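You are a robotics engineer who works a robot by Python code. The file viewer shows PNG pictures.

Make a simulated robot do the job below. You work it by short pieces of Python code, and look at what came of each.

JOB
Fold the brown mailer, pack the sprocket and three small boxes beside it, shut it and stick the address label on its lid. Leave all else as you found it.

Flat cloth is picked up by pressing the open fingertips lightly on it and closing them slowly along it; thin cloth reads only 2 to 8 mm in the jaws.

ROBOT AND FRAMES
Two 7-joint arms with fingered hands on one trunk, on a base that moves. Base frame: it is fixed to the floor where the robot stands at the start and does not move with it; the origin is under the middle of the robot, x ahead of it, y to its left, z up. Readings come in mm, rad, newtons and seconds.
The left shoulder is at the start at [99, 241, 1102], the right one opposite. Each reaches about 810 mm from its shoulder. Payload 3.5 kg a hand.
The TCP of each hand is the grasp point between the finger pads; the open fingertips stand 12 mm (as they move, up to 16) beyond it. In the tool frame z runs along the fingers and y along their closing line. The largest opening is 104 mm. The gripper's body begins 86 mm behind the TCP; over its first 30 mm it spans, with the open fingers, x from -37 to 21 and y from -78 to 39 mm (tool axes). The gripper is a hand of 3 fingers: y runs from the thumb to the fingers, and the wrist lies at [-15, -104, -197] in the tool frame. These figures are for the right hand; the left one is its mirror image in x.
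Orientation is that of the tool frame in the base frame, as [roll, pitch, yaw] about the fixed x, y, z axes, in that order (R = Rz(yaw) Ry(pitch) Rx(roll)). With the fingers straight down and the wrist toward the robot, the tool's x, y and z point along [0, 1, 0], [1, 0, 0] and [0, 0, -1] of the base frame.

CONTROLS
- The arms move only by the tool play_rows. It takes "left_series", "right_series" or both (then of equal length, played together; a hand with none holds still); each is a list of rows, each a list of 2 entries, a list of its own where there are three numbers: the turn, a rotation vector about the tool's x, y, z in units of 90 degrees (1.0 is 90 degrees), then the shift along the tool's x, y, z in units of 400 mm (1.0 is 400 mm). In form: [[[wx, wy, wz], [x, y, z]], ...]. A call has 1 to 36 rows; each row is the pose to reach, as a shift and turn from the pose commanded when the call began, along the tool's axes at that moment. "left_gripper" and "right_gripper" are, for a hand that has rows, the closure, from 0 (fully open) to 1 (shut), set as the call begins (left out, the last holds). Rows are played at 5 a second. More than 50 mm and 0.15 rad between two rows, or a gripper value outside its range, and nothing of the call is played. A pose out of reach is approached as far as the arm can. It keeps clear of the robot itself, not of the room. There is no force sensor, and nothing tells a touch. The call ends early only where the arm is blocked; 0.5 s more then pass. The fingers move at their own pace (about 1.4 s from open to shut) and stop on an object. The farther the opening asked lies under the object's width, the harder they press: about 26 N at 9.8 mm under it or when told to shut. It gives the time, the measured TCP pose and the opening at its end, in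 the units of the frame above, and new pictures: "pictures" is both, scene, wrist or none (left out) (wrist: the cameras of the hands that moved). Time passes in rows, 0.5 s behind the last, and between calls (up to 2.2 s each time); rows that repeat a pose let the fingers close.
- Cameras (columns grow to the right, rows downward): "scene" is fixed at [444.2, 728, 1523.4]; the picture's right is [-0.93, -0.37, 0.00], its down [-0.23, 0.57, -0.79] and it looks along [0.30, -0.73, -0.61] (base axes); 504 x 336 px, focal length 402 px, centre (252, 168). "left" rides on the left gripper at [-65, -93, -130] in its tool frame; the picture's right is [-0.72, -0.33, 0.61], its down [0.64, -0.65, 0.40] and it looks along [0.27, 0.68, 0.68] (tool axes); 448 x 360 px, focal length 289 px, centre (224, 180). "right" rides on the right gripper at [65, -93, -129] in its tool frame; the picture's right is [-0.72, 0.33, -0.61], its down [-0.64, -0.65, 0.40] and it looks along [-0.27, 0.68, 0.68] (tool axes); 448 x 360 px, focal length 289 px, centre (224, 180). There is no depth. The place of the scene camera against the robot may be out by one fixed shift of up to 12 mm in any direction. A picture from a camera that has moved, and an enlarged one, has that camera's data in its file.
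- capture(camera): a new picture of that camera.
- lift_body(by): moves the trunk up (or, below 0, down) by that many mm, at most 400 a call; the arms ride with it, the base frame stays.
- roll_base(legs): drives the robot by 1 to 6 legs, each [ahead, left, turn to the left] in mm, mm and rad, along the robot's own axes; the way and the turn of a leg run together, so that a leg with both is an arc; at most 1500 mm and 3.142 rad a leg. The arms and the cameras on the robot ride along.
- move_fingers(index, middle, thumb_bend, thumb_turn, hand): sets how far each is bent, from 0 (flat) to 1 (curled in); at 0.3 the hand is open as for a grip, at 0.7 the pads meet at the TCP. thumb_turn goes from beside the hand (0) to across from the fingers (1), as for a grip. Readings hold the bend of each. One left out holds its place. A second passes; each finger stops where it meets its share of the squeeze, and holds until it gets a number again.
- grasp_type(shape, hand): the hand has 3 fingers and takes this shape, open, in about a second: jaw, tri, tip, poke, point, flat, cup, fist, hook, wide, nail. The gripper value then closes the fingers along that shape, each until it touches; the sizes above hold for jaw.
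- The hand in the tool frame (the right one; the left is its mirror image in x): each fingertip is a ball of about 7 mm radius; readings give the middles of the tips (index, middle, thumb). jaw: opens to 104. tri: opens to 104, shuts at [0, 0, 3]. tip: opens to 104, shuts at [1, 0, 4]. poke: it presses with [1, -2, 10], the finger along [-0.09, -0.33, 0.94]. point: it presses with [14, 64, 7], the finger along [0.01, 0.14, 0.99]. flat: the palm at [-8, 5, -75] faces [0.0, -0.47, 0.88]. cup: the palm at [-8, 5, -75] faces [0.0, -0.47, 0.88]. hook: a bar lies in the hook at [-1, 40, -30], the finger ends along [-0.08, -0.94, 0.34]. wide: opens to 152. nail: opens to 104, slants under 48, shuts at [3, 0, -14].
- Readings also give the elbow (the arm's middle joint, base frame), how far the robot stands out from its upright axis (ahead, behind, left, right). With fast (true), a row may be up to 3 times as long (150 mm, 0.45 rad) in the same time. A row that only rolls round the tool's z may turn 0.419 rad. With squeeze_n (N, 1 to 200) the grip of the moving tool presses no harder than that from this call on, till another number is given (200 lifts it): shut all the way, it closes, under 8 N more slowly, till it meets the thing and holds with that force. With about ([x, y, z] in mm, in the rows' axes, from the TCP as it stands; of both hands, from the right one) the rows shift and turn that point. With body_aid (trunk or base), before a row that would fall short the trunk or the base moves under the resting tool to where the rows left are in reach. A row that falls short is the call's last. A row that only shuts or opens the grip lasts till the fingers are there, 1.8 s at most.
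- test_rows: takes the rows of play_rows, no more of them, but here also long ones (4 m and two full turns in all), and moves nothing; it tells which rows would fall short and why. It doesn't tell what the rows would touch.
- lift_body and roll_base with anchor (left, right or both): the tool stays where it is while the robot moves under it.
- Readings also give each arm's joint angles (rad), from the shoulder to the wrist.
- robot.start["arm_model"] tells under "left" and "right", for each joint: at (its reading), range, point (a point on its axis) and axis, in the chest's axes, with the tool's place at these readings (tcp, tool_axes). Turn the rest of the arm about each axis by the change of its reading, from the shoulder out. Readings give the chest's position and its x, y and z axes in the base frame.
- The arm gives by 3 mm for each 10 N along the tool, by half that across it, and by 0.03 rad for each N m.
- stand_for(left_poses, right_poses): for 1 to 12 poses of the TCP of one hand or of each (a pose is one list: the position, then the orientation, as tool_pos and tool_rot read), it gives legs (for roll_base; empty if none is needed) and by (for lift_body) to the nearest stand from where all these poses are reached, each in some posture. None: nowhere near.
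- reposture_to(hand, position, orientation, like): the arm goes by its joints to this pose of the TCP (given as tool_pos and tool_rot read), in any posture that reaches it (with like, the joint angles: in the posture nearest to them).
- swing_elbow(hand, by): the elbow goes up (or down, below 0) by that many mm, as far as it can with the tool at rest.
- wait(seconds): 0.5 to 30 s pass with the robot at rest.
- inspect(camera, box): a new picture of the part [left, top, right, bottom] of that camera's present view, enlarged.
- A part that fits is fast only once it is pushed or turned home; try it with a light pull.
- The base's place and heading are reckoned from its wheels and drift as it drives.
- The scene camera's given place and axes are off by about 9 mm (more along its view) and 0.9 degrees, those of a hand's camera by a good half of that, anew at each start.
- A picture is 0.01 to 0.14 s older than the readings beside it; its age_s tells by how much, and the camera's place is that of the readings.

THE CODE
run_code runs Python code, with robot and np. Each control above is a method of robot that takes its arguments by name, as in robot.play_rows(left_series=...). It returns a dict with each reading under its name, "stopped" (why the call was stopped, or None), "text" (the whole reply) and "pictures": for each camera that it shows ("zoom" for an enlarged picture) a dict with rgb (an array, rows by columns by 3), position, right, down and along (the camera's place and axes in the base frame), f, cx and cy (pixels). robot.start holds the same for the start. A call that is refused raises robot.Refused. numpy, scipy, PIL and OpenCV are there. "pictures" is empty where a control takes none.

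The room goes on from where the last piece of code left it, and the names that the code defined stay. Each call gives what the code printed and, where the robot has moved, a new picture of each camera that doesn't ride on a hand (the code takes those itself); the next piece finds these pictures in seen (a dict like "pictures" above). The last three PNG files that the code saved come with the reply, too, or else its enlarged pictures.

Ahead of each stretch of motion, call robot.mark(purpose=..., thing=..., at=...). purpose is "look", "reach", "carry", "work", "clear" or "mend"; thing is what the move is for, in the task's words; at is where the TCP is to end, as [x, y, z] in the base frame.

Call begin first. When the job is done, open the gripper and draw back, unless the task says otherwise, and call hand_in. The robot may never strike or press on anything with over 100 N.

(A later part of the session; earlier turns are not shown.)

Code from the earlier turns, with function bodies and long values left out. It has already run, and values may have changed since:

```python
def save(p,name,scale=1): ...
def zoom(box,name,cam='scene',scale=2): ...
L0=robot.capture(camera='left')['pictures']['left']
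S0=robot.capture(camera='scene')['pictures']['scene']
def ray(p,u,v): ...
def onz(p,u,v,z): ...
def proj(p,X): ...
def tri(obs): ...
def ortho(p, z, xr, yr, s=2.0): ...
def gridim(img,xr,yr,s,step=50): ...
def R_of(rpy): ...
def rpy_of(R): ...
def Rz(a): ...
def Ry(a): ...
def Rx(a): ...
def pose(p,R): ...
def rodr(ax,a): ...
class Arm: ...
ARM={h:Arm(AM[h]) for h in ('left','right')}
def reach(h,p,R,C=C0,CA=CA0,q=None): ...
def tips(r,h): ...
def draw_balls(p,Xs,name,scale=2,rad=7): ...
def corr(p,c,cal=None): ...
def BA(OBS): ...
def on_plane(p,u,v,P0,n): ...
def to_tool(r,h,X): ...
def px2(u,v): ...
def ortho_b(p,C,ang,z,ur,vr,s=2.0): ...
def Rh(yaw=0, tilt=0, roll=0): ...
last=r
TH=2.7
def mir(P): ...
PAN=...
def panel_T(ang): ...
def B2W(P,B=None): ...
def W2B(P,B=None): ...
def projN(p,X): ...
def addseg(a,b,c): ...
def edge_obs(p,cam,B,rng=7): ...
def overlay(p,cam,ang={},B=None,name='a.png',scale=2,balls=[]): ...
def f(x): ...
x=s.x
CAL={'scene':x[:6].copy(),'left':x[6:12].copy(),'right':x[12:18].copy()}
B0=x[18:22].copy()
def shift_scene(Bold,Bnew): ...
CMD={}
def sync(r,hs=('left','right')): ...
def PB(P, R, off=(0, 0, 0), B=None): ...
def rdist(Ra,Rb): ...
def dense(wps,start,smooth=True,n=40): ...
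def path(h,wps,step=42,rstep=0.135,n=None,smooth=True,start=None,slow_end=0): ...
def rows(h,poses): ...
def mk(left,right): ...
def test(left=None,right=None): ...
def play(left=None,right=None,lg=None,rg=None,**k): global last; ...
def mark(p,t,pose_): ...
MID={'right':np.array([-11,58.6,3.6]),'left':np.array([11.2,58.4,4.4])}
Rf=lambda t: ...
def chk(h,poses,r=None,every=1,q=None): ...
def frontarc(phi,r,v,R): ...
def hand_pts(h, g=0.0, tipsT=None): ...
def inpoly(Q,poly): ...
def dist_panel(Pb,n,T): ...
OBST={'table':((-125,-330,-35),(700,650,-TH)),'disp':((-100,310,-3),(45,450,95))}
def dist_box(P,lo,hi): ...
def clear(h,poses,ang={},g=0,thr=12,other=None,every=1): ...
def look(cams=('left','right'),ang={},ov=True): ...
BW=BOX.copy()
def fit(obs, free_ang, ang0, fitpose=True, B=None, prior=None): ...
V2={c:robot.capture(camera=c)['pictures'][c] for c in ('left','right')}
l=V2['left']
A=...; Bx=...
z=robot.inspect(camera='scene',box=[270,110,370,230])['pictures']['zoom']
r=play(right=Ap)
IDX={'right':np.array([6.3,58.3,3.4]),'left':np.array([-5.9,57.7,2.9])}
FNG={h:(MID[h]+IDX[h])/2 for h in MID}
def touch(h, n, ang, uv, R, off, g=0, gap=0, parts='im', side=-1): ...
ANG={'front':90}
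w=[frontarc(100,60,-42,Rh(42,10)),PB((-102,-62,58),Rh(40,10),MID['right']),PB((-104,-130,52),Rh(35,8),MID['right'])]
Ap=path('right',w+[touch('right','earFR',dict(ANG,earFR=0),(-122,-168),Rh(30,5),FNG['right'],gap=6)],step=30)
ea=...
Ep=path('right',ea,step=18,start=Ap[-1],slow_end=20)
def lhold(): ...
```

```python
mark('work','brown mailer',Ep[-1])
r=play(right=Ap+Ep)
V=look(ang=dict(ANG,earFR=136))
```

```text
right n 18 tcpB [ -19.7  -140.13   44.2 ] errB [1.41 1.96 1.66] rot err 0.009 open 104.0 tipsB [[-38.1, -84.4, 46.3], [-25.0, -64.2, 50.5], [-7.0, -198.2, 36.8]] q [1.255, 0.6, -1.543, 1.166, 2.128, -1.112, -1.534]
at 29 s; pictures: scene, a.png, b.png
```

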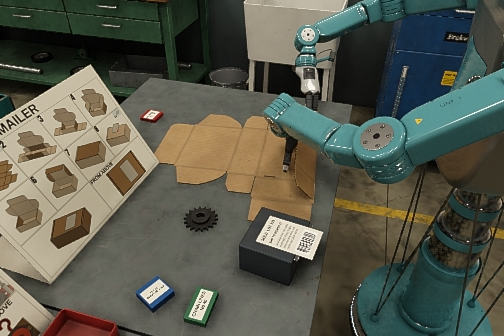

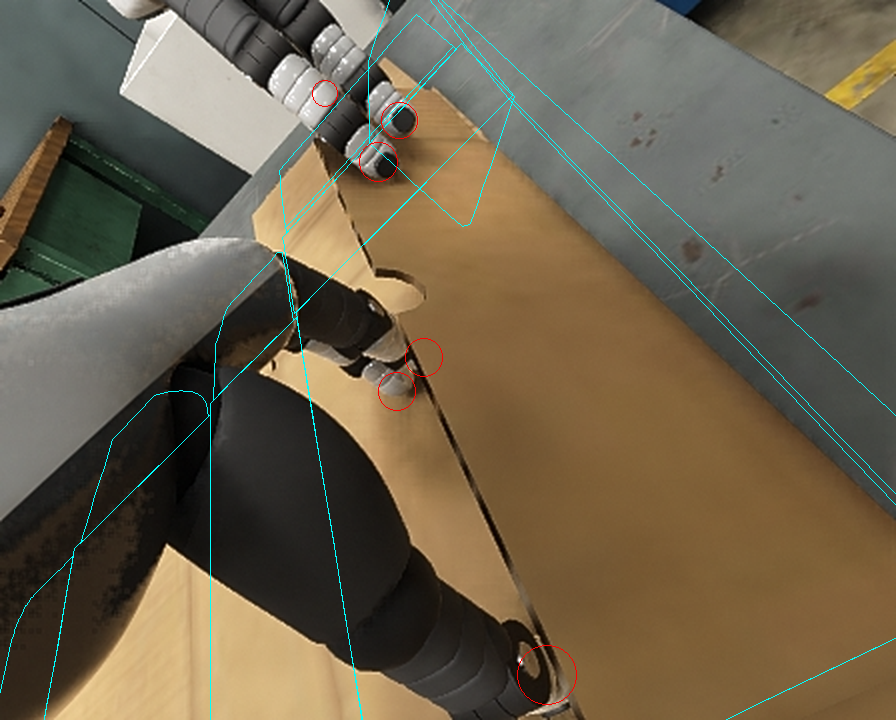

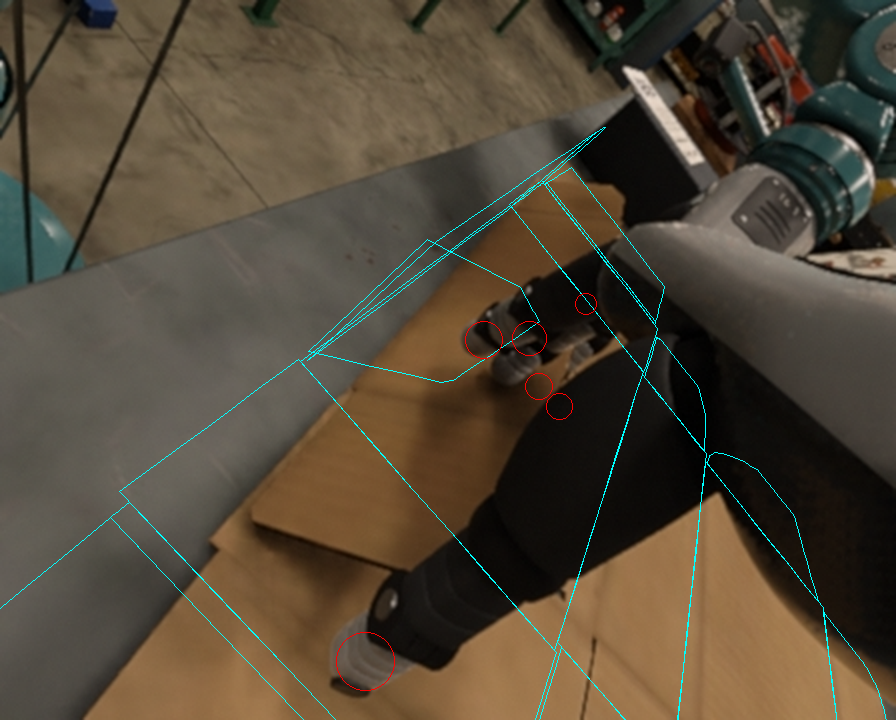

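```python
z=robot.inspect(camera='scene',box=[150,90,370,240])['pictures']['zoom']; save(z,'c.png',2)
save(V['right'],'b.png',2); save(V['left'],'a.png',2)
print(last['text'])
```

```text
clock: 28.2
left_tool_pos: [679.1, -136.5, 862.5]
left_tool_rot: [3.114, -0.012, 0.198]
left_opening: 90.5
left_shape: jaw
left_bend: [0.3, 0.34, 0.38, 0.98]
left_fingertips: [[-5.9, 57.7, 2.9], [10.4, 54.8, 3.5], [-0.3, -54.8, 0.4]]
left_joint angles: [1.021, 0.332, -1.206, 1.143, 1.503, -0.97, -0.937]
left_elbow: [435.4, 118.0, 1108.8]
right_tool_pos: [674.6, -322.0, 897.0]
right_tool_rot: [3.047, 0.005, -2.788]
right_opening: 104.0
right_shape: jaw
right_bend: [0.3, 0.2, 0.28, 0.97]
right_fingertips: [[6.3, 58.3, 3.4], [-10.8, 75.6, 0.9], [-0.2, -59.9, 1.8]]
right_joint angles: [1.255, 0.6, -1.543, 1.166, 2.128, -1.112, -1.534]
right_elbow: [515.0, -580.9, 1169.6]
right joints allow a turn about the tool's z of: [0.698, -1.745]
trunk travel left (down, up): [-370.0, 384.0]
robot x, y, heading: [182.1, -228.4, 0.102]
stands out: [573.0, 240.0, 389.0, 451.0]
chest position: [205.8, -222.5, 1275.0]
chest axes: [[0.9915, 0.1049, -0.077], [-0.1053, 0.9944, -0.0003], [0.0766, 0.0084, 0.997]]
at 31 s; pictures: c.png, b.png, a.png
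```

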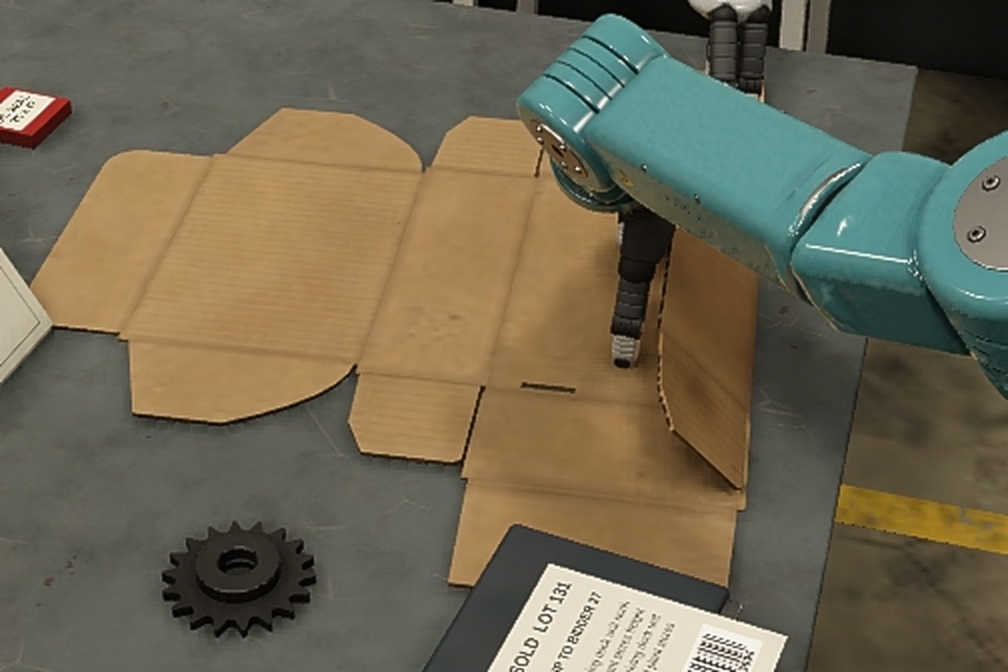

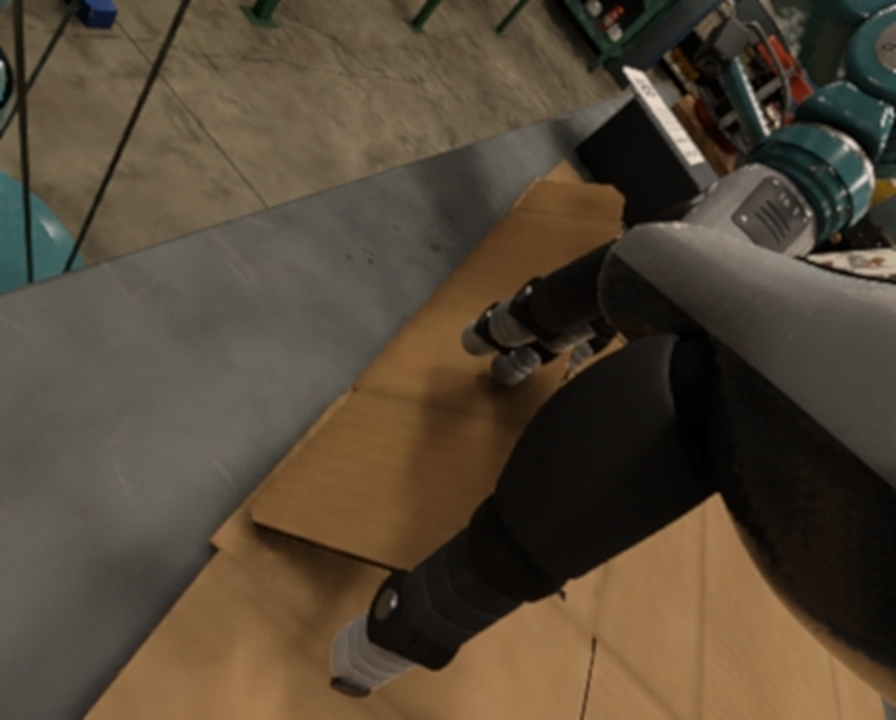

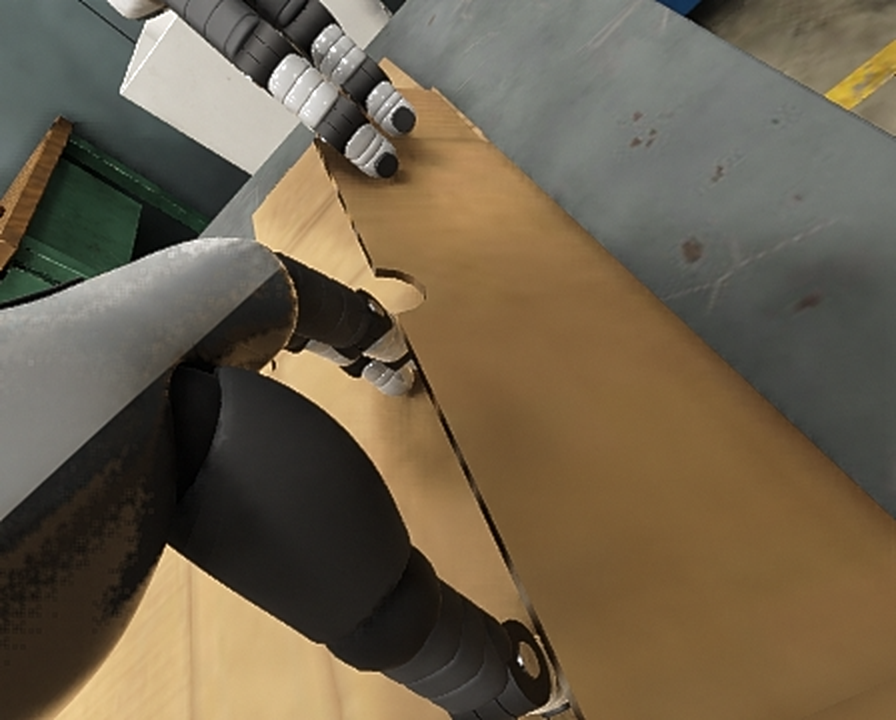

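```python
r=robot.capture(camera='right'); print(r.keys()); print(r['text'])
l=V['left']
Bx,A=fit([(z,'scene',548,387,'base',(40,111.5)),(z,'scene',282,109,'dustR',(271,-175)),(z,'scene',133,412,'dustL',(271,175)),(z,'scene',448,582,'rollL',(70.5,278.5)),(z,'scene',213,154,'lid',(301.5,-106)),
 (l,'left',253,214,'rollR',(70.5,-278.5)),(l,'left',384,59,'rollR',(-70.5,-278.5)),(l,'left',375,272,'front',(-154,-10,-2)),(l,'left',520,600,'front',[(-154,0,0),(-154,100,0)]),(V['right'],'right',252,518,'earFR',(-83.5,-186,-2.7))],['front','earFR'],{'front':135,'earFR':0})
overlay(z,'scene',A,Bx,'c.png'); overlay(V['right'],'right',A,Bx,'b.png'); overlay(l,'left',A,Bx,'a.png')
```

```text
dict_keys(['stopped', 'text', 'taken', 'pictures'])
taken
B [ 682.85 -165.55   12.68  852.8 ] in table frame [23.45 12.66  0.  ] 6.9545041852700225 {'front': 130.7, 'earFR': -0.6} res [-0.32 -0.56 -1.   -1.77 -0.05  0.53 -0.21  0.04  0.66 -1.09 -0.19  1.32  0.25 -0.35  1.87  0.54  2.45 -0.1   0.04]
at 33 s; pictures: c.png, b.png, a.png
```

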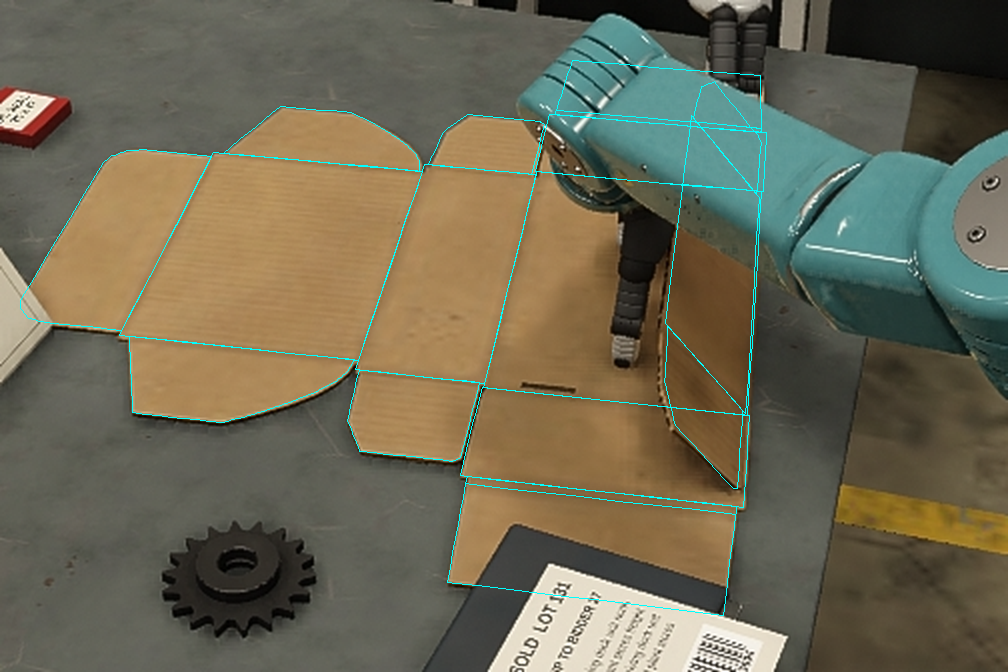

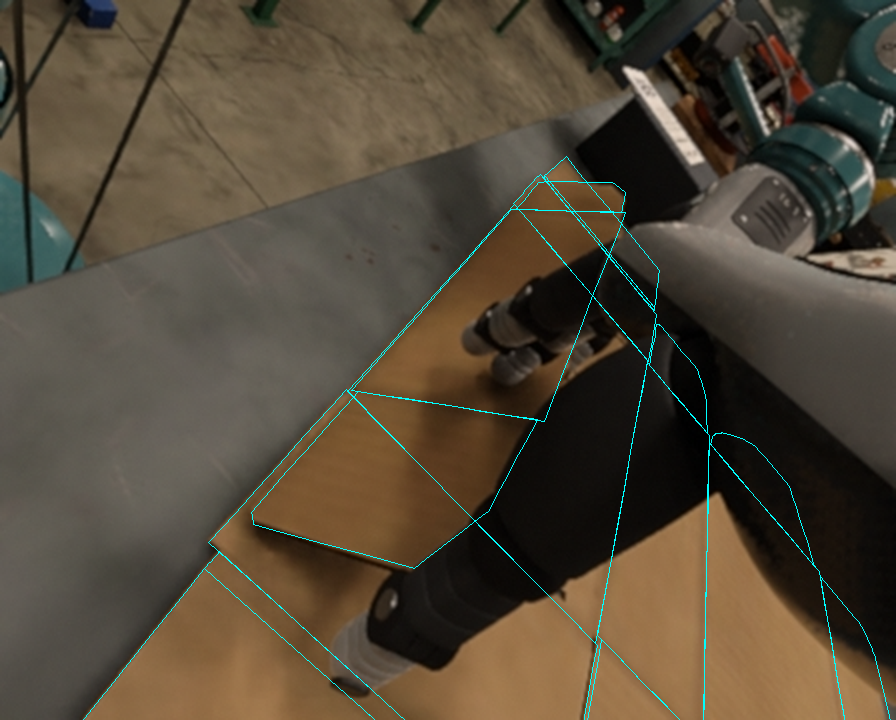

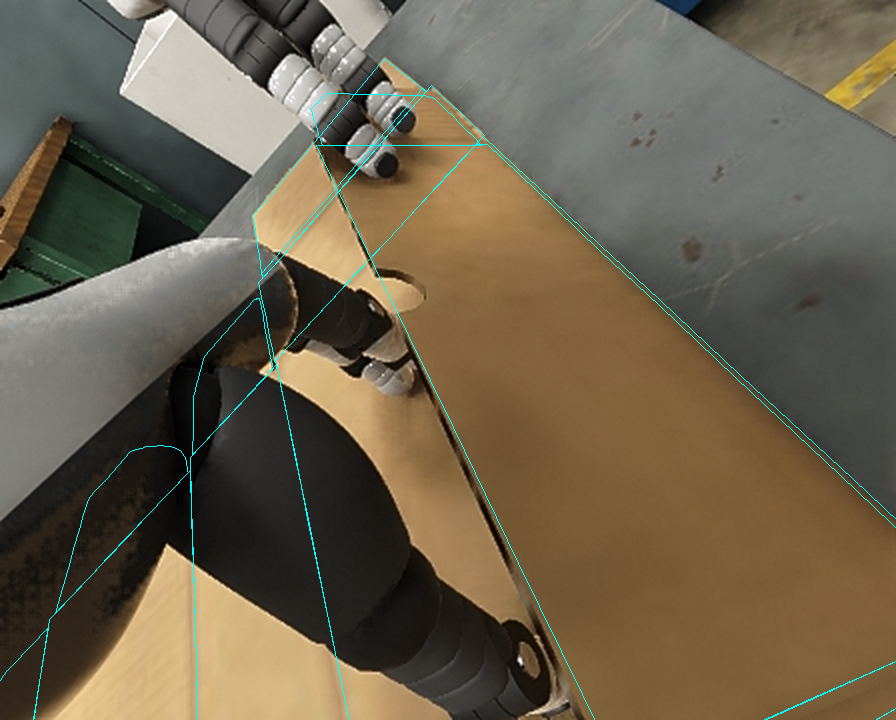

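```python
BOX=Bx.copy()
BT=np.r_[B2W((-82,-25,0),BW)[:2],BW[2],BW[3]]
def evalpose(h,p,R,ang,B,g=0,contact=('lid','dustR','back'),q=None,other=None):
    P,r,nm=hand_pts(h,g); T=panel_T(ang); Pw=p+P@R.T; Pb=W2B(Pw,B); nm=np.array(nm)
    idx=np.arange(len(P)); fing=((nm=='i')|(nm=='m'))&((idx%18)>=6)
    worst=99;wn=''
    for n in PAN:
        d=dist_panel(Pb,n,T)-r
        if n in contact: d=np.where(fing,d+12,d)
        if d.min()<worst: worst=d.min(); wn=n+'/'+nm[d.argmin()]
    for n,b in OBST.items():
        d=dist_box(W2B(Pw,BW),*b)-r
        if d.min()<worst: worst=d.min(); wn=n+'/'+nm[d.argmin()]
    return worst,wn
def touchB(h,n,ang,uv,R,off,B,g=0,gap=0,side=-1):
    T=panel_T(ang); Rn,tn=T[n]; nn=Rn[:,2]*side; P0=Rn@np.array([uv[0],uv[1],-TH/2])+tn
    P,r,nm=hand_pts(h,g); ii=[17,35]
    d=max(r[i]+TH/2+gap-((P[i]-np.array(off))@R.T)@nn for i in ii)
    return PB(P0+nn*d,R,off,B)
def ikm(h,p,R,q,r=None):
    r=last if r is None else r
    C=np.array(r['chest position']);CA=np.array(r['chest axes']).T; U,_,Vt=np.linalg.svd(CA);CA=U@Vt
    q,e,a=ARM[h].ik(CA.T@(p-C),CA.T@R,q,it=50); rg=ARM[h].rng; m=np.minimum(q-rg[:,0],rg[:,1]-q)
    return q,(m.min() if e<2 and a<1 else -1)
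import itertools
q=np.array([0.8,0.5,-0.5,1.2,0.5,-0.8,-1.5])
for al in (15,45,75,100,120,137):
    ang={'front':90,'back':al,'lid':min(12,al*12/42)}; res=[]
    for be,ga,ta,ss,vv in itertools.product(range(0,min(al+20,131),15),(-15,0,15,30,45),(60,75,90,105),(176,196),(-100,-115)):
        R=Ry(-be)@Rh(-90-ga,-ta); p,Rw=touchB('right','lid',ang,(ss,vv),R,FNG['right'],BT)
        c,wn=evalpose('right',p,Rw,ang,BT)
        if c>4: res.append((round(c),wn,be,ga,ta,ss,vv,p,Rw))
    out=[]
    for t in sorted(res,key=lambda t:-t[0])[:60]:
        qq,m=ikm('right',t[-2],t[-1],q)
        if m>0.1: out.append(t[:7]+(round(m,2),))
    print(al,len(res),out[:14])
```

```text
15 0 []
45 37 [(12, 'earBR/m', 30, -15, 105, 176, -115, np.float64(0.49)), (12, 'dustR/m', 30, -15, 105, 196, -115, np.float64(0.5)), (11, 'dustR/m', 0, 0, 90, 176, -115, np.float64(0.34)), (11, 'earBR/m', 30, 0, 105, 176, -115, np.float64(0.57)), (10, 'earBR/m', 15, 0, 105, 176, -115, np.float64(0.73)), (10, 'dustR/m', 15, 0, 105, 196, -115, np.float64(0.75)), (10, 'dustR/i', 30, 0, 105, 196, -115, np.float64(0.59)), (9, 'dustR/i', 15, -15, 90, 176, -115, np.float64(0.47)), (9, 'earBR/m', 15, 0, 105, 176, -100, np.float64(0.74)), (9, 'dustR/i', 30, 0, 105, 176, -100, np.float64(0.58)), (9, 'dustR/i', 45, 0, 105, 176, -115, np.float64(0.4)), (7, 'earBR/m', 0, 0, 105, 176, -115, np.float64(0.5)), (7, 'dustR/m', 0, 0, 105, 196, -115, np.float64(0.45)), (7, 'dustR/palm1', 30, -15, 105, 176, -100, np.float64(0.51))]
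75 46 [(12, 'dustR/m', 0, -15, 105, 176, -115, np.float64(0.39)), (12, 'dustR/m', 45, -15, 105, 176, -115, np.float64(0.52)), (12, 'dustR/m', 45, -15, 105, 196, -115, np.float64(0.56)), (12, 'earBR/m', 60, -15, 105, 176, -115, np.float64(0.17)), (12, 'dustR/m', 60, -15, 105, 196, -115, np.float64(0.2)), (11, 'dustR/m', 0, -15, 105, 176, -100, np.float64(0.45)), (11, 'dustR/m', 30, 0, 90, 176, -115, np.float64(0.73)), (11, 'earBR/m', 60, 0, 105, 176, -115, np.float64(0.33)), (10, 'earBR/m', 45, 0, 105, 176, -115, np.float64(0.52)), (10, 'dustR/m', 45, 0, 105, 196, -115, np.float64(0.57)), (10, 'dustR/i', 60, 0, 105, 196, -115, np.float64(0.39)), (9, 'dustR/m', 0, -15, 105, 196, -115, np.float64(0.44)), (9, 'dustR/i', 45, -15, 90, 176, -115, np.float64(0.76)), (9, 'dustR/t', 45, -15, 105, 176, -100, np.float64(0.54))]
100 74 [(12, 'dustR/m', 0, -15, 90, 176, -115, np.float64(0.37)), (12, 'dustR/m', 15, -15, 90, 176, -115, np.float64(0.45)), (12, 'lid/m', 75, -15, 105, 176, -100, np.float64(0.3)), (12, 'dustR/m', 75, -15, 105, 176, -115, np.float64(0.29)), (12, 'dustR/m', 75, -15, 105, 196, -115, np.float64(0.28)), (12, 'earBR/m', 90, -15, 105, 176, -115, np.float64(0.47)), (11, 'earBR/m', 15, -15, 105, 176, -115, np.float64(0.83)), (11, 'earBR/m', 75, 0, 105, 176, -115, np.float64(0.39)), (11, 'dustR/i', 90, -15, 105, 196, -115, np.float64(0.45)), (11, 'earBR/m', 90, 0, 105, 176, -115, np.float64(0.49)), (10, 'dustR/m', 30, -15, 105, 196, -115, np.float64(0.76)), (10, 'dustR/t', 60, -15, 90, 176, -115, np.float64(0.36)), (10, 'dustR/m', 75, 0, 105, 196, -115, np.float64(0.37)), (9, 'earBR/m', 0, -15, 105, 176, -115, np.float64(0.65))]
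120 81 [(12, 'dustR/m', 15, -15, 75, 176, -115, np.float64(0.32)), (12, 'dustR/m', 15, -15, 90, 176, -115, np.float64(0.48)), (12, 'dustR/m', 30, -15, 90, 176, -115, np.float64(0.65)), (12, 'dustR/m', 45, -15, 105, 176, -115, np.float64(0.59)), (12, 'dustR/m', 90, -15, 105, 176, -115, np.float64(0.47)), (12, 'dustR/m', 90, -15, 105, 196, -115, np.float64(0.45)), (12, 'dustR/m', 105, -15, 105, 196, -115, np.float64(0.57)), (11, 'dustR/m', 45, -15, 105, 176, -100, np.float64(0.62)), (11, 'dustR/m', 75, 0, 90, 176, -115, np.float64(0.22)), (10, 'dustR/m', 0, -15, 90, 176, -115, np.float64(0.37)), (10, 'dustR/m', 15, -15, 75, 196, -100, np.float64(0.34)), (10, 'dustR/m', 30, -15, 75, 176, -115, np.float64(0.38)), (10, 'earBR/m', 30, -15, 105, 176, -115, np.float64(0.73)), (10, 'earBR/m', 90, 0, 105, 176, -115, np.float64(0.49))]
137 89 [(12, 'dustR/m', 30, -15, 90, 176, -115, np.float64(0.59)), (12, 'dustR/m', 45, -15, 90, 176, -115, np.float64(0.48)), (12, 'earBR/m', 60, -15, 105, 176, -115, np.float64(0.28)), (12, 'dustR/m', 105, -15, 105, 196, -115, np.float64(0.56)), (11, 'dustR/m', 15, -15, 75, 196, -100, np.float64(0.37)), (11, 'dustR/m', 15, -15, 75, 196, -115, np.float64(0.37)), (10, 'dustR/m', 15, -15, 90, 176, -115, np.float64(0.53)), (10, 'dustR/m', 45, -15, 75, 176, -115, np.float64(0.24)), (10, 'earBR/m', 45, -15, 105, 176, -115, np.float64(0.56)), (10, 'dustR/m', 60, -15, 105, 176, -100, np.float64(0.29)), (9, 'dustR/m', 0, -15, 90, 176, -115, np.float64(0.41)), (9, 'dustR/m', 45, -15, 75, 176, -100, np.float64(0.24)), (9, 'dustR/m', 45, -15, 75, 196, -100, np.float64(0.16)), (9, 'dustR/m', 45, -15, 75, 196, -115, np.float64(0.17))]
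at 33 s; pictures: none, as the robot has not moved
```

```python
BT=np.r_[B2W((-93.5,-20,0),BW)[:2],BW[2],BW[3]]
def carry(pose_,B1,B2):
    return (B2W(W2B(pose_[0],B1),B2),Rz(B2[2]-B1[2])@pose_[1])
pR,RR=CMD['right']; print(W2B(pR+RR@FNG['right']))
Rn=Rz(-BOX[2])@RR
w=[PB((-66,-100,68),Rn,FNG['right']),PB((-85,-110,105),Rh(88,5),FNG['right']),PB((-70,-200,175),Rh(60,5),FNG['right']),
   PB((90,-260,170),Ry(-70)@Rh(-95,-70),FNG['right'],BT),PB((170,-260,90),Ry(-30)@Rh(-97,-78),FNG['right'],BT)]
Rp=path('right',w,step=40); print(len(Rp))
pl,Rl=CMD['left']; l0=(pl+[0,0,3.5],Rl)
Lp=[CMD['left']]*4+[l0]+path('left',[carry(l0,BOX,BT)],step=12,start=l0)
test(Lp,Rp); chk('right',Rp,every=3); clear('right',Rp,{'front':95},thr=25,other=(Lp,0))
```

```text
[-49.21 -94.32  44.15]
28
TEST 15 28 every row is in reach
left fingertips at the last pose, as now bent (base frame): [[565.0, -240.0, 854.0], [582.0, -239.0, 853.0], [563.0, -126.0, 856.0]]
right fingertips at the last pose, as now bent (base frame): [[772.0, -452.0, 947.0], [757.0, -450.0, 938.0], [709.0, -434.0, 1045.0]]
0 tcp [ -67. -160.   73.] wrist [ -39. -279.  261.] elb [-285. -397.  324.] q [ 1.22  0.73 -1.43  1.39  2.02 -1.12 -1.37] m0.84 j5 
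3 tcp [ -97. -217.  150.] wrist [-117. -338.  337.] elb [-367. -462.  352.] q [ 1.15  1.09 -1.21  1.8   1.88 -1.02 -0.88] m0.71 j4 
6 tcp [-102. -252.  176.] wrist [-150. -380.  353.] elb [-411. -480.  365.] q [ 1.05  1.25 -1.08  1.87  1.9  -0.92 -0.62] m0.64 j4 
9 tcp [-104. -257.  183.] wrist [-164. -416.  329.] elb [-434. -483.  355.] q [ 0.82  1.29 -0.89  1.81  2.12 -0.83 -0.53] m0.70 j4 
12 tcp [-106. -261.  187.] wrist [-188. -437.  298.] elb [-461. -483.  338.] q [ 0.45  1.29 -0.57  1.8   2.27 -0.74 -0.39] m0.59 j5 
15 tcp [-109. -263.  190.] wrist [-220. -441.  267.] elb [-499. -463.  287.] q [ 0.    1.12 -0.08  1.85  2.16 -0.72 -0.06] m0.66 j4 
18 tcp [-110. -264.  192.] wrist [-255. -428.  241.] elb [-535. -425.  234.] q [-0.19  0.89  0.16  1.94  1.92 -0.7   0.37] m0.57 j4 
21 tcp [-111. -265.  193.] wrist [-287. -400.  225.] elb [-566. -395.  211.] q [-0.31  0.75  0.24  2.06  1.68 -0.58  0.85] m0.45 j4 
24 tcp [ -83. -270.  179.] wrist [-246. -408.  248.] elb [-525. -423.  228.] q [-0.13  0.88  0.11  1.98  1.52 -0.73  1.36] m0.53 j4 
27 tcp [  -8. -285.  142.] wrist [-130. -440.  248.] elb [-408. -418.  234.] q [ 0.45  0.82 -0.27  1.48  1.59 -1.11  1.48] m0.90 j6 
r 0 ['front/m -0', 'earFR/i 8']
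r 1 ['front/m 21', 'earFR/m 24']
at 36 s; pictures: scene
```

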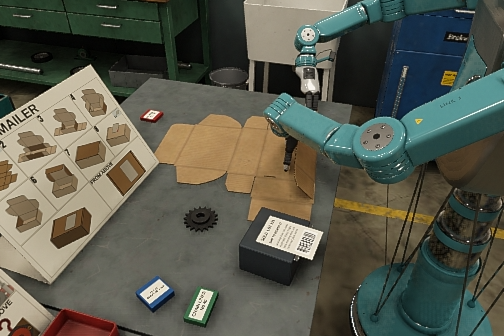

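```python
w=[PB((-66,-100,68),Rn,FNG['right']),PB((-85,-112,108),Rh(86,5),FNG['right']),PB((-85,-245,178),Rh(62,5)),PB((30,-280,185),Rz(0)@Ry(-115)@Rh(-95,-48),(0,0,0),BT)]
Rp=path('right',w,step=40,rstep=0.145); print(len(Rp))
Lp=[CMD['left']]*3+[l0]+path('left',[carry(l0,BOX,BT)],step=11,start=l0)
test(Lp,Rp); chk('right',Rp,every=3)
```

```text
21
TEST 15 21 every row is in reach
left fingertips at the last pose, as now bent (base frame): [[565.0, -240.0, 854.0], [582.0, -240.0, 853.0], [563.0, -126.0, 856.0]]
right fingertips at the last pose, as now bent (base frame): [[670.0, -518.0, 1059.0], [679.0, -516.0, 1044.0], [582.0, -448.0, 1022.0]]
0 tcp [ -67. -160.   74.] wrist [ -40. -279.  261.] elb [-286. -398.  324.] q [ 1.22  0.74 -1.43  1.4   2.02 -1.12 -1.36] m0.85 j5 
3 tcp [ -88. -217.  158.] wrist [-110. -337.  345.] elb [-362. -460.  354.] q [ 1.18  1.07 -1.21  1.78  1.88 -1.03 -0.86] m0.73 j4 
6 tcp [ -88. -258.  180.] wrist [-144. -405.  338.] elb [-414. -479.  355.] q [ 0.96  1.23 -0.99  1.77  2.08 -0.89 -0.84] m0.74 j4 
9 tcp [ -93. -276.  182.] wrist [-179. -460.  277.] elb [-457. -470.  305.] q [ 0.36  1.17 -0.41  1.67  2.38 -0.89 -1.  ] m0.48 j5 
12 tcp [ -98. -290.  184.] wrist [-218. -477.  207.] elb [-484. -390.  192.] q [ 0.06  0.69  0.2   1.6   2.17 -1.11 -0.78] m0.69 j5 
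15 tcp [-105. -298.  185.] wrist [-258. -456.  143.] elb [-488. -296.  136.] q [ 0.02  0.3   0.49  1.6   2.07 -1.19 -0.61] m0.71 j2 
18 tcp [-115. -301.  185.] wrist [-293. -402.   95.] elb [-496. -211.  119.] q [-0.03  0.01  0.64  1.67  2.08 -1.11 -0.47] m0.41 j2 
20 tcp [-124. -300.  185.] wrist [-313. -352.   77.] elb [-512. -161.  120.] q [-0.1  -0.15  0.64  1.75  2.15 -0.97 -0.41] m0.25 j2
at 38 s; pictures: scene
```

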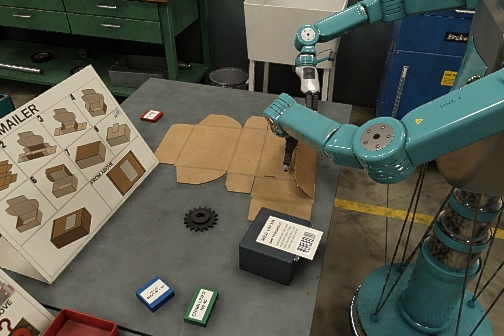

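```python
Rins=Ry(-14)@Rh(-95,-80)
w=[PB((-66,-100,68),Rn,FNG['right']),PB((-85,-112,108),Rh(86,5),FNG['right']),PB((-80,-240,172),Rh(66,5)),PB((165,-275,140),Ry(-12)@Rins,(0,0,0),BT)]
Rfull=path('right',w,step=40,rstep=0.145); print(len(Rfull))
chk('right',Rfull,every=3); Rp=Rfull[:16]
clear('right',Rp[2:],{'front':95},thr=25,other=(Lp[2:],0)); t=test(Lp,Rfull)
```

```text
24
0 tcp [ -67. -160.   73.] wrist [ -40. -279.  261.] elb [-285. -397.  324.] q [ 1.22  0.73 -1.43  1.39  2.02 -1.12 -1.36] m0.84 j5 
3 tcp [ -87. -218.  156.] wrist [-106. -339.  344.] elb [-359. -459.  353.] q [ 1.18  1.06 -1.2   1.76  1.89 -1.05 -0.89] m0.75 j4 
6 tcp [ -67. -255.  172.] wrist [ -96. -385.  352.] elb [-365. -460.  348.] q [ 1.12  1.07 -1.07  1.63  1.91 -1.1  -0.63] m0.89 j4 
9 tcp [ -48. -273.  171.] wrist [ -74. -422.  336.] elb [-353. -449.  331.] q [ 1.05  0.99 -0.95  1.41  1.95 -1.19 -0.38] m0.82 j6 
12 tcp [ -30. -287.  170.] wrist [ -63. -453.  316.] elb [-343. -437.  315.] q [ 1.    0.92 -0.83  1.23  1.93 -1.26 -0.09] m0.75 j6 
15 tcp [ -14. -298.  166.] wrist [ -63. -474.  296.] elb [-339. -429.  301.] q [ 0.94  0.87 -0.72  1.11  1.9  -1.28  0.23] m0.72 j6 
18 tcp [  -1. -306.  159.] wrist [ -71. -483.  276.] elb [-345. -425.  288.] q [ 0.86  0.85 -0.63  1.08  1.86 -1.27  0.6 ] m0.74 j6 
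21 tcp [   8. -310.  149.] wrist [ -86. -481.  259.] elb [-360. -425.  274.] q [ 0.76  0.85 -0.55  1.14  1.81 -1.21  1.03] m0.80 j6 
23 tcp [  10. -311.  140.] wrist [ -97. -473.  250.] elb [-373. -426.  266.] q [ 0.69  0.86 -0.5   1.21  1.77 -1.16  1.34] m0.84 j6 
TEST 15 24 every row is in reach
left fingertips at the last pose, as now bent (base frame): [[565.0, -240.0, 854.0], [582.0, -240.0, 853.0], [562.0, -127.0, 856.0]]
right fingertips at the last pose, as now bent (base frame): [[792.0, -471.0, 943.0], [777.0, -470.0, 934.0], [735.0, -457.0, 1046.0]]
at 40 s; pictures: scene
```

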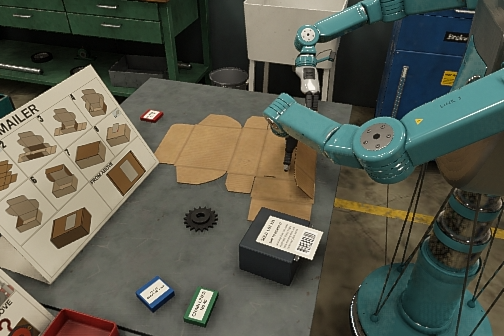

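```python
mark('carry','brown mailer',Lp[-1])
r=play(Lp,Rp)
BOX=BT.copy(); ANG={'front':92}
V=look(ang=ANG)
z=robot.inspect(camera='scene',box=[170,90,390,240])['pictures']['zoom']; overlay(z,'scene',ANG,name='c.png')
```

```text
left n 15 tcpB [-113.86    6.71   10.  ] errB [ 2.96 -2.4   5.8 ] rot err 0.025 open 92.1 tipsB [[-128.7, -47.7, 8.0], [-111.9, -53.2, 7.4], [-105.5, 61.8, 6.5]] q [0.929, 0.452, -1.328, 1.62, 1.293, -0.923, -0.632]
right n 16 tcpB [ -13.32 -296.76  166.  ] errB [0.45 1.61 0.24] rot err 0.002 open 104.0 tipsB [[41.8, -285.9, 148.8], [38.0, -296.3, 135.1], [-69.8, -300.0, 185.7]] q [1.372, 0.991, -1.567, 1.122, 2.454, -1.023, 0.038]
at 46 s; pictures: scene, a.png, b.png, c.png
```

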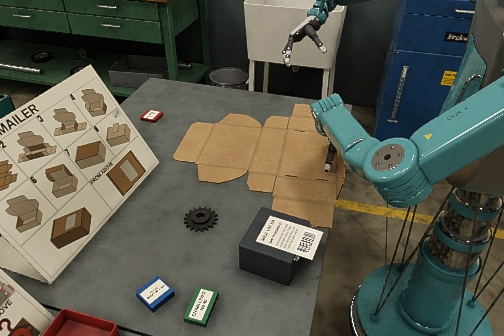

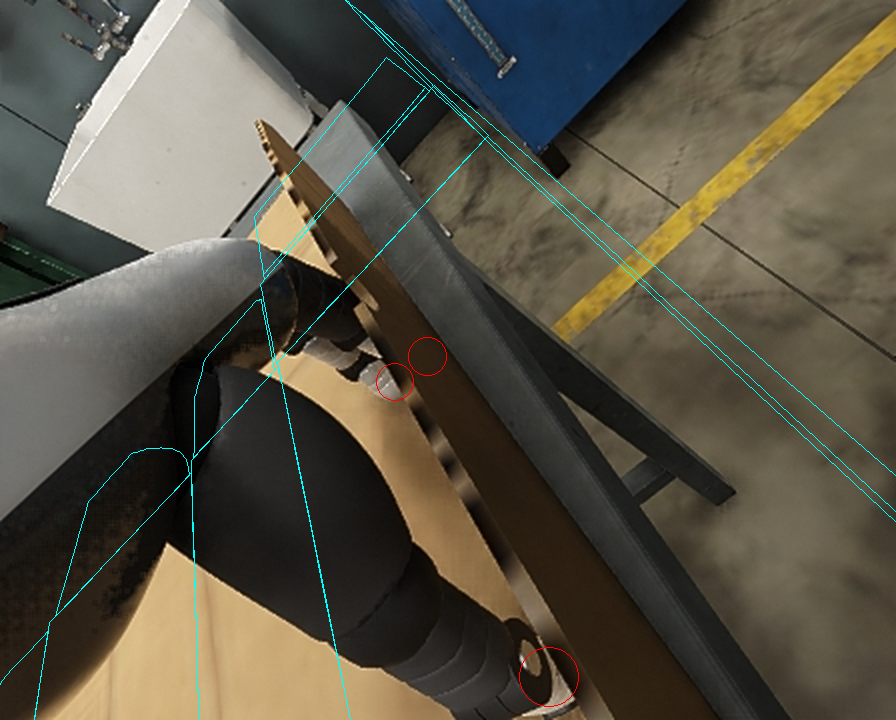

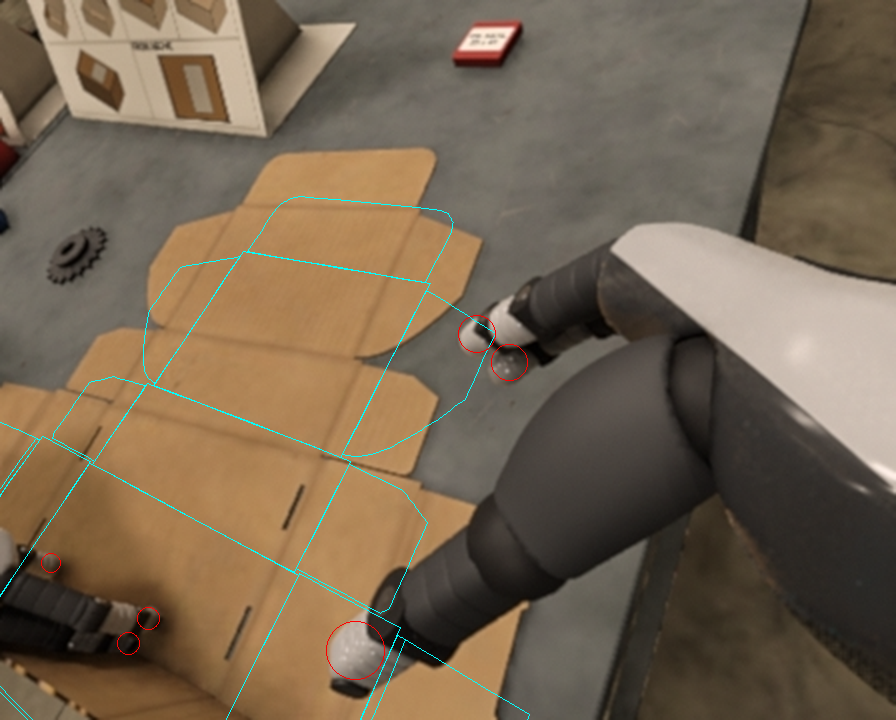

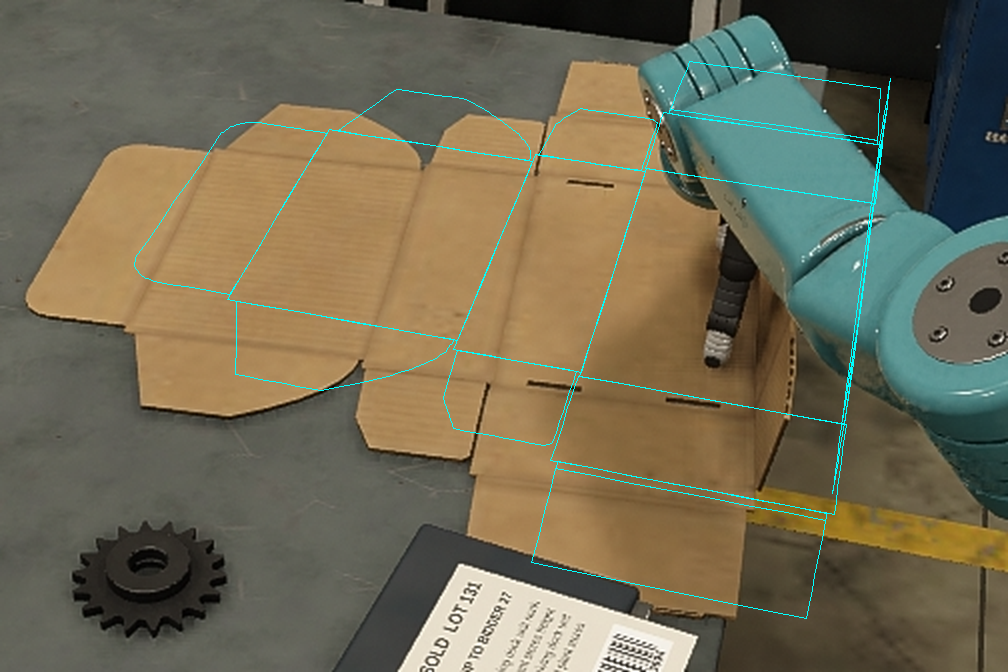

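```python
rr=V['right']; l=V['left']
Bx,A=fit([(z,'scene',554,386,'base',(40,111.5)),(z,'scene',693,403,'base',(-40,111.5)),(z,'scene',590,184,'base',(40,-111.5)),(z,'scene',280,104,'dustR',(271,-175)),(z,'scene',142,406,'dustL',(271,175)),(z,'scene',570,62,'rollR',(70.5,-278.5)),
 (rr,'right',293,507,'base',(40,-111.5)),(rr,'right',238,633,'base',(-40,-111.5)),(rr,'right',482,240,'dustR',(271,-175)),(rr,'right',438,398,'earBR',(136,-186)),
 (l,'left',360,305,'front',(-154,10,-1.3)),(l,'left',500,565,'front',[(-154,0,-1.3),(-154,100,-1.3)]),(l,'left',259,123,'earFR',(-136,-186,-1.3))],['front','earFR'],{'front':85,'earFR':0})
overlay(z,'scene',A,Bx,'c.png'); overlay(rr,'right',A,Bx,'b.png'); overlay(l,'left',A,Bx,'a.png')
print(W2B(tips(last,'left'),Bx), W2B(last['left_tool_pos'],Bx))
```

```text
B [ 628.08 -186.79   11.31  852.8 ] in table frame [-33.17  -3.01   0.  ] 5.584396849706425 {'front': 83.9, 'earFR': 0.0} res [ 0.07 -0.21 -0.5  -0.49 -0.31 -0.88 -0.24 -0.44 -0.07  0.07 -0.23 -0.82 -0.06  0.87 -0.05  0.23 -0.37  0.73 -0.67  0.07 -0.44  0.7   1.02  3.18  3.28]
[[-69.69 -40.72   8.04]
 [-52.68 -45.79   7.39]
 [-49.06  69.36   6.5 ]] [-56.11  14.07  10.  ]
at 46 s; pictures: c.png, b.png, a.png
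```

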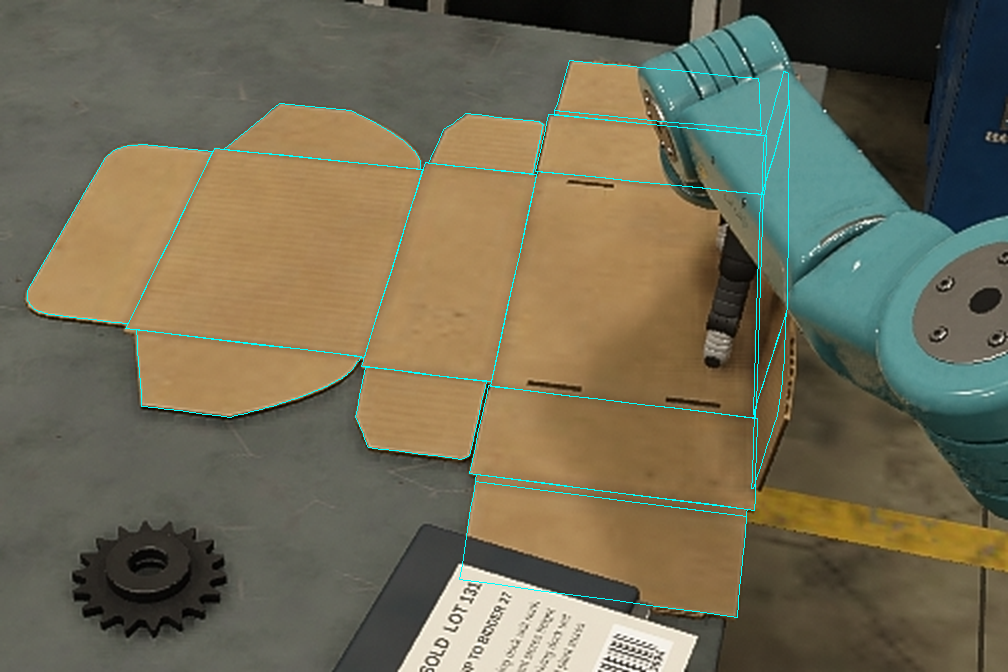

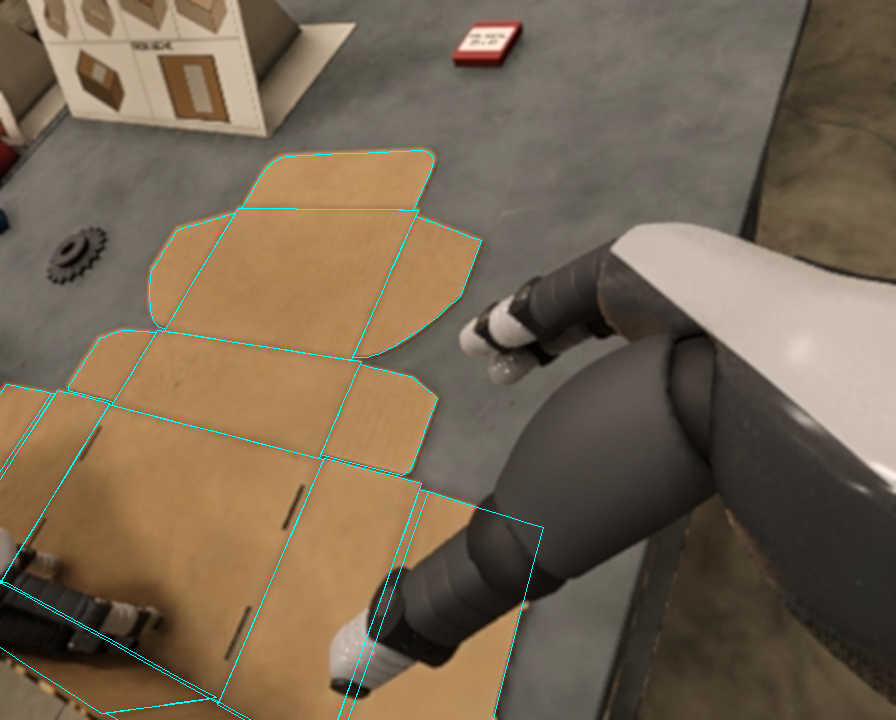

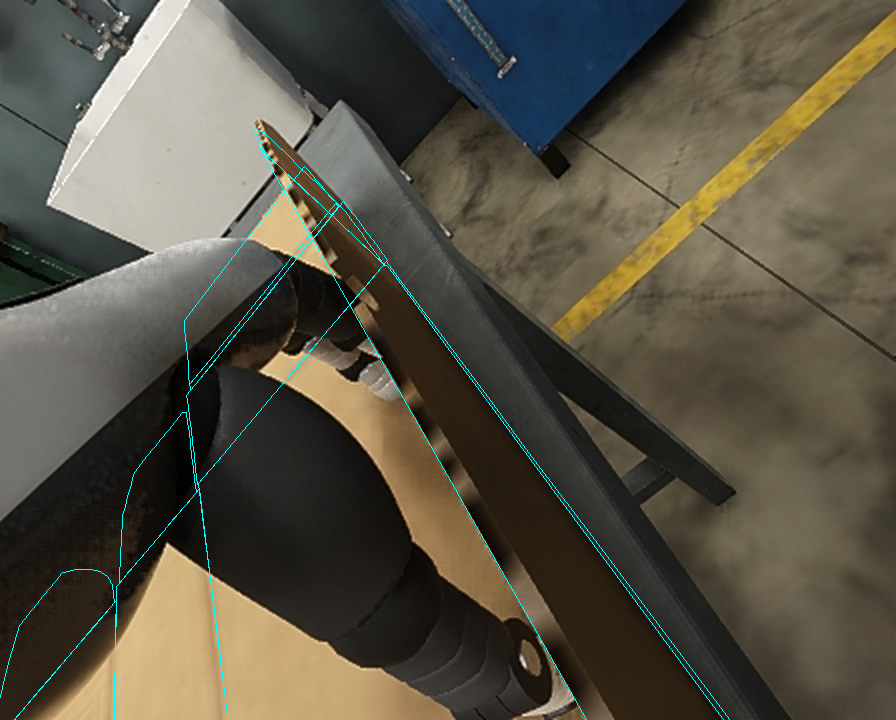

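```python
BOX=Bx.copy(); ANG={'front':90}
# dispenser corners from the first pictures (stance 0 frame -> table frame)
def tri0(obs): 
    X,res=tri([(corr(p,c,CAL0),u/2,v/2) for p,c,u,v in obs]); return W2B(X,np.r_[B0[:3],B0[3]+1.8]),res
CAL0={'scene':x[:6].copy(),'left':CAL['left'],'right':CAL['right']}
for n,o in {'lab RF':[(S0,'scene',647,463),(L0,'left',626,350)],'lab LF':[(S0,'scene',625,519),(L0,'left',531,422)],'lab RB':[(S0,'scene',540,431),(L0,'left',547,251)],'lab LB':[(S0,'scene',511,483),(L0,'left',473,318)],
  'disp RB top':[(S0,'scene',526,415),(L0,'left',556,218)],'disp LB top':[(S0,'scene',478,490),(L0,'left',448,312)],'disp LF bot':[(S0,'scene',579,570),(L0,'left',544,434)]}.items(): print(n,*tri0(o))
print('disp RF bot',W2B(onz(corr(L0,'left'),332,170.5,848.5),B0))
print('table corner',W2B(onz(corr(S0,'scene',CAL0),352,102.5,848.5),B0),W2B(onz(corr(S0,'scene',CAL0),149.5,77.5,848.5),B0))
w=[PB((-42,16,30),Rh(-95)),PB((-48,22,112),Rh(-72)),PB((-72,32,118),Rh(-15)),PB((-77,35,50),Rh(0))]
Lp=path('left',w,step=35,rstep=0.145,slow_end=30)
test(Lp); clear('left',Lp,ANG,g=0.2,thr=10); 
BT=np.r_[B2W((-93.5,-70,0),BW)[:2],BW[2],BW[3]]
chk('left',Lp+[carry(Lp[-1],BOX,BT)],every=4)
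```

```text
lab RF [-116.06  356.61   73.3 ] [0.7 0.7]
lab LF [-106.18  432.47   74.37] [0.1 0.1]
lab RB [ -2.85 342.22  72.82] [0.2 0.2]
lab LB [  6.69 418.56  72.23] [0.4 0.4]
disp RB top [ 18.53 318.85  69.22] [0.3 0.3]
disp LB top [ 36.16 432.61  69.33] [0.6 0.6]
disp LF bot [-70.41 445.97   1.38] [0. 0.]
disp RF bot [-81.32 331.36  -2.46]
table corner [-121.43 -343.09   -2.46] [ 631.98 -321.12   -2.46]
TEST 14 0 every row is in reach
left fingertips at the last pose, as now bent (base frame): [[595.0, -164.0, 898.0], [601.0, -144.0, 899.0], [488.0, -179.0, 901.0]]
0 tcp [-42.  16.  32.] wrist [-19. 119. 230.] elb [-144.  369.  251.] q [ 0.97  0.45 -1.3   1.63  1.29 -0.98 -0.56] m0.85 j2 
4 tcp [-51.  24. 114.] wrist [-85. 124. 311.] elb [-143.  394.  267.] q [ 1.    0.54 -1.24  2.04  0.84 -1.17  0.37] m0.47 j4 
8 tcp [-65.  29. 118.] wrist [-147.   96.  315.] elb [-140.  370.  257.] q [ 0.99  0.46 -1.33  2.19  0.46 -1.54  1.08] m0.32 j4 
12 tcp [-76.  35.  64.] wrist [-180.   54.  261.] elb [-138.  330.  245.] q [ 0.99  0.32 -1.56  2.08  0.28 -1.78  1.65] m0.23 j6 
14 tcp [-140.  -18.   50.] wrist [-242.    7.  247.] elb [-154.  271.  220.] q [ 0.92  0.12 -1.66  2.03  0.19 -1.88  1.71] m0.12 j6
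at 46 s; pictures: scene
```

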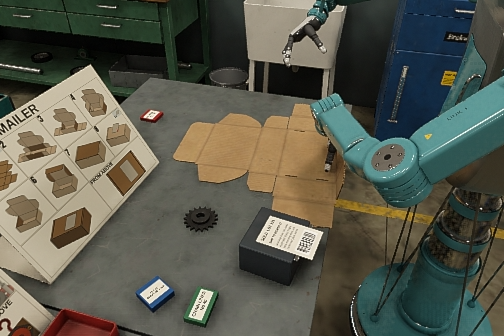

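```python
OBST={'table':((-124,-335,-35),(630,650,-TH)),'disp':((-82,319,-3),(37,447,71)),'label':((-117,342,70),(7,433,75))}
w=[PB((-42,16,30),Rh(-95)),PB((-48,26,110),Rh(-72,2)),PB((-72,42,114),Rh(-15,6)),PB((-78,45,52),Rh(0,6))]
Lp=path('left',w,step=35,rstep=0.145,slow_end=30)
mark('reach','brown mailer',Lp[-1])
r=play(Lp,lg=0.45)
V=look(('left','right'),ang=ANG)
```

```text
left n 14 tcpB [-76.72  45.62  52.  ] errB [1.28 0.62 0.  ] rot err 0.003 open 57.4 tipsB [[-40.4, 39.8, 52.0], [-41.0, 56.3, 51.3], [-112.9, 45.4, 44.8]] q [0.634, 0.307, -1.325, 2.107, -0.133, -1.822, 1.377]
at 50 s; pictures: scene, a.png, b.png
```

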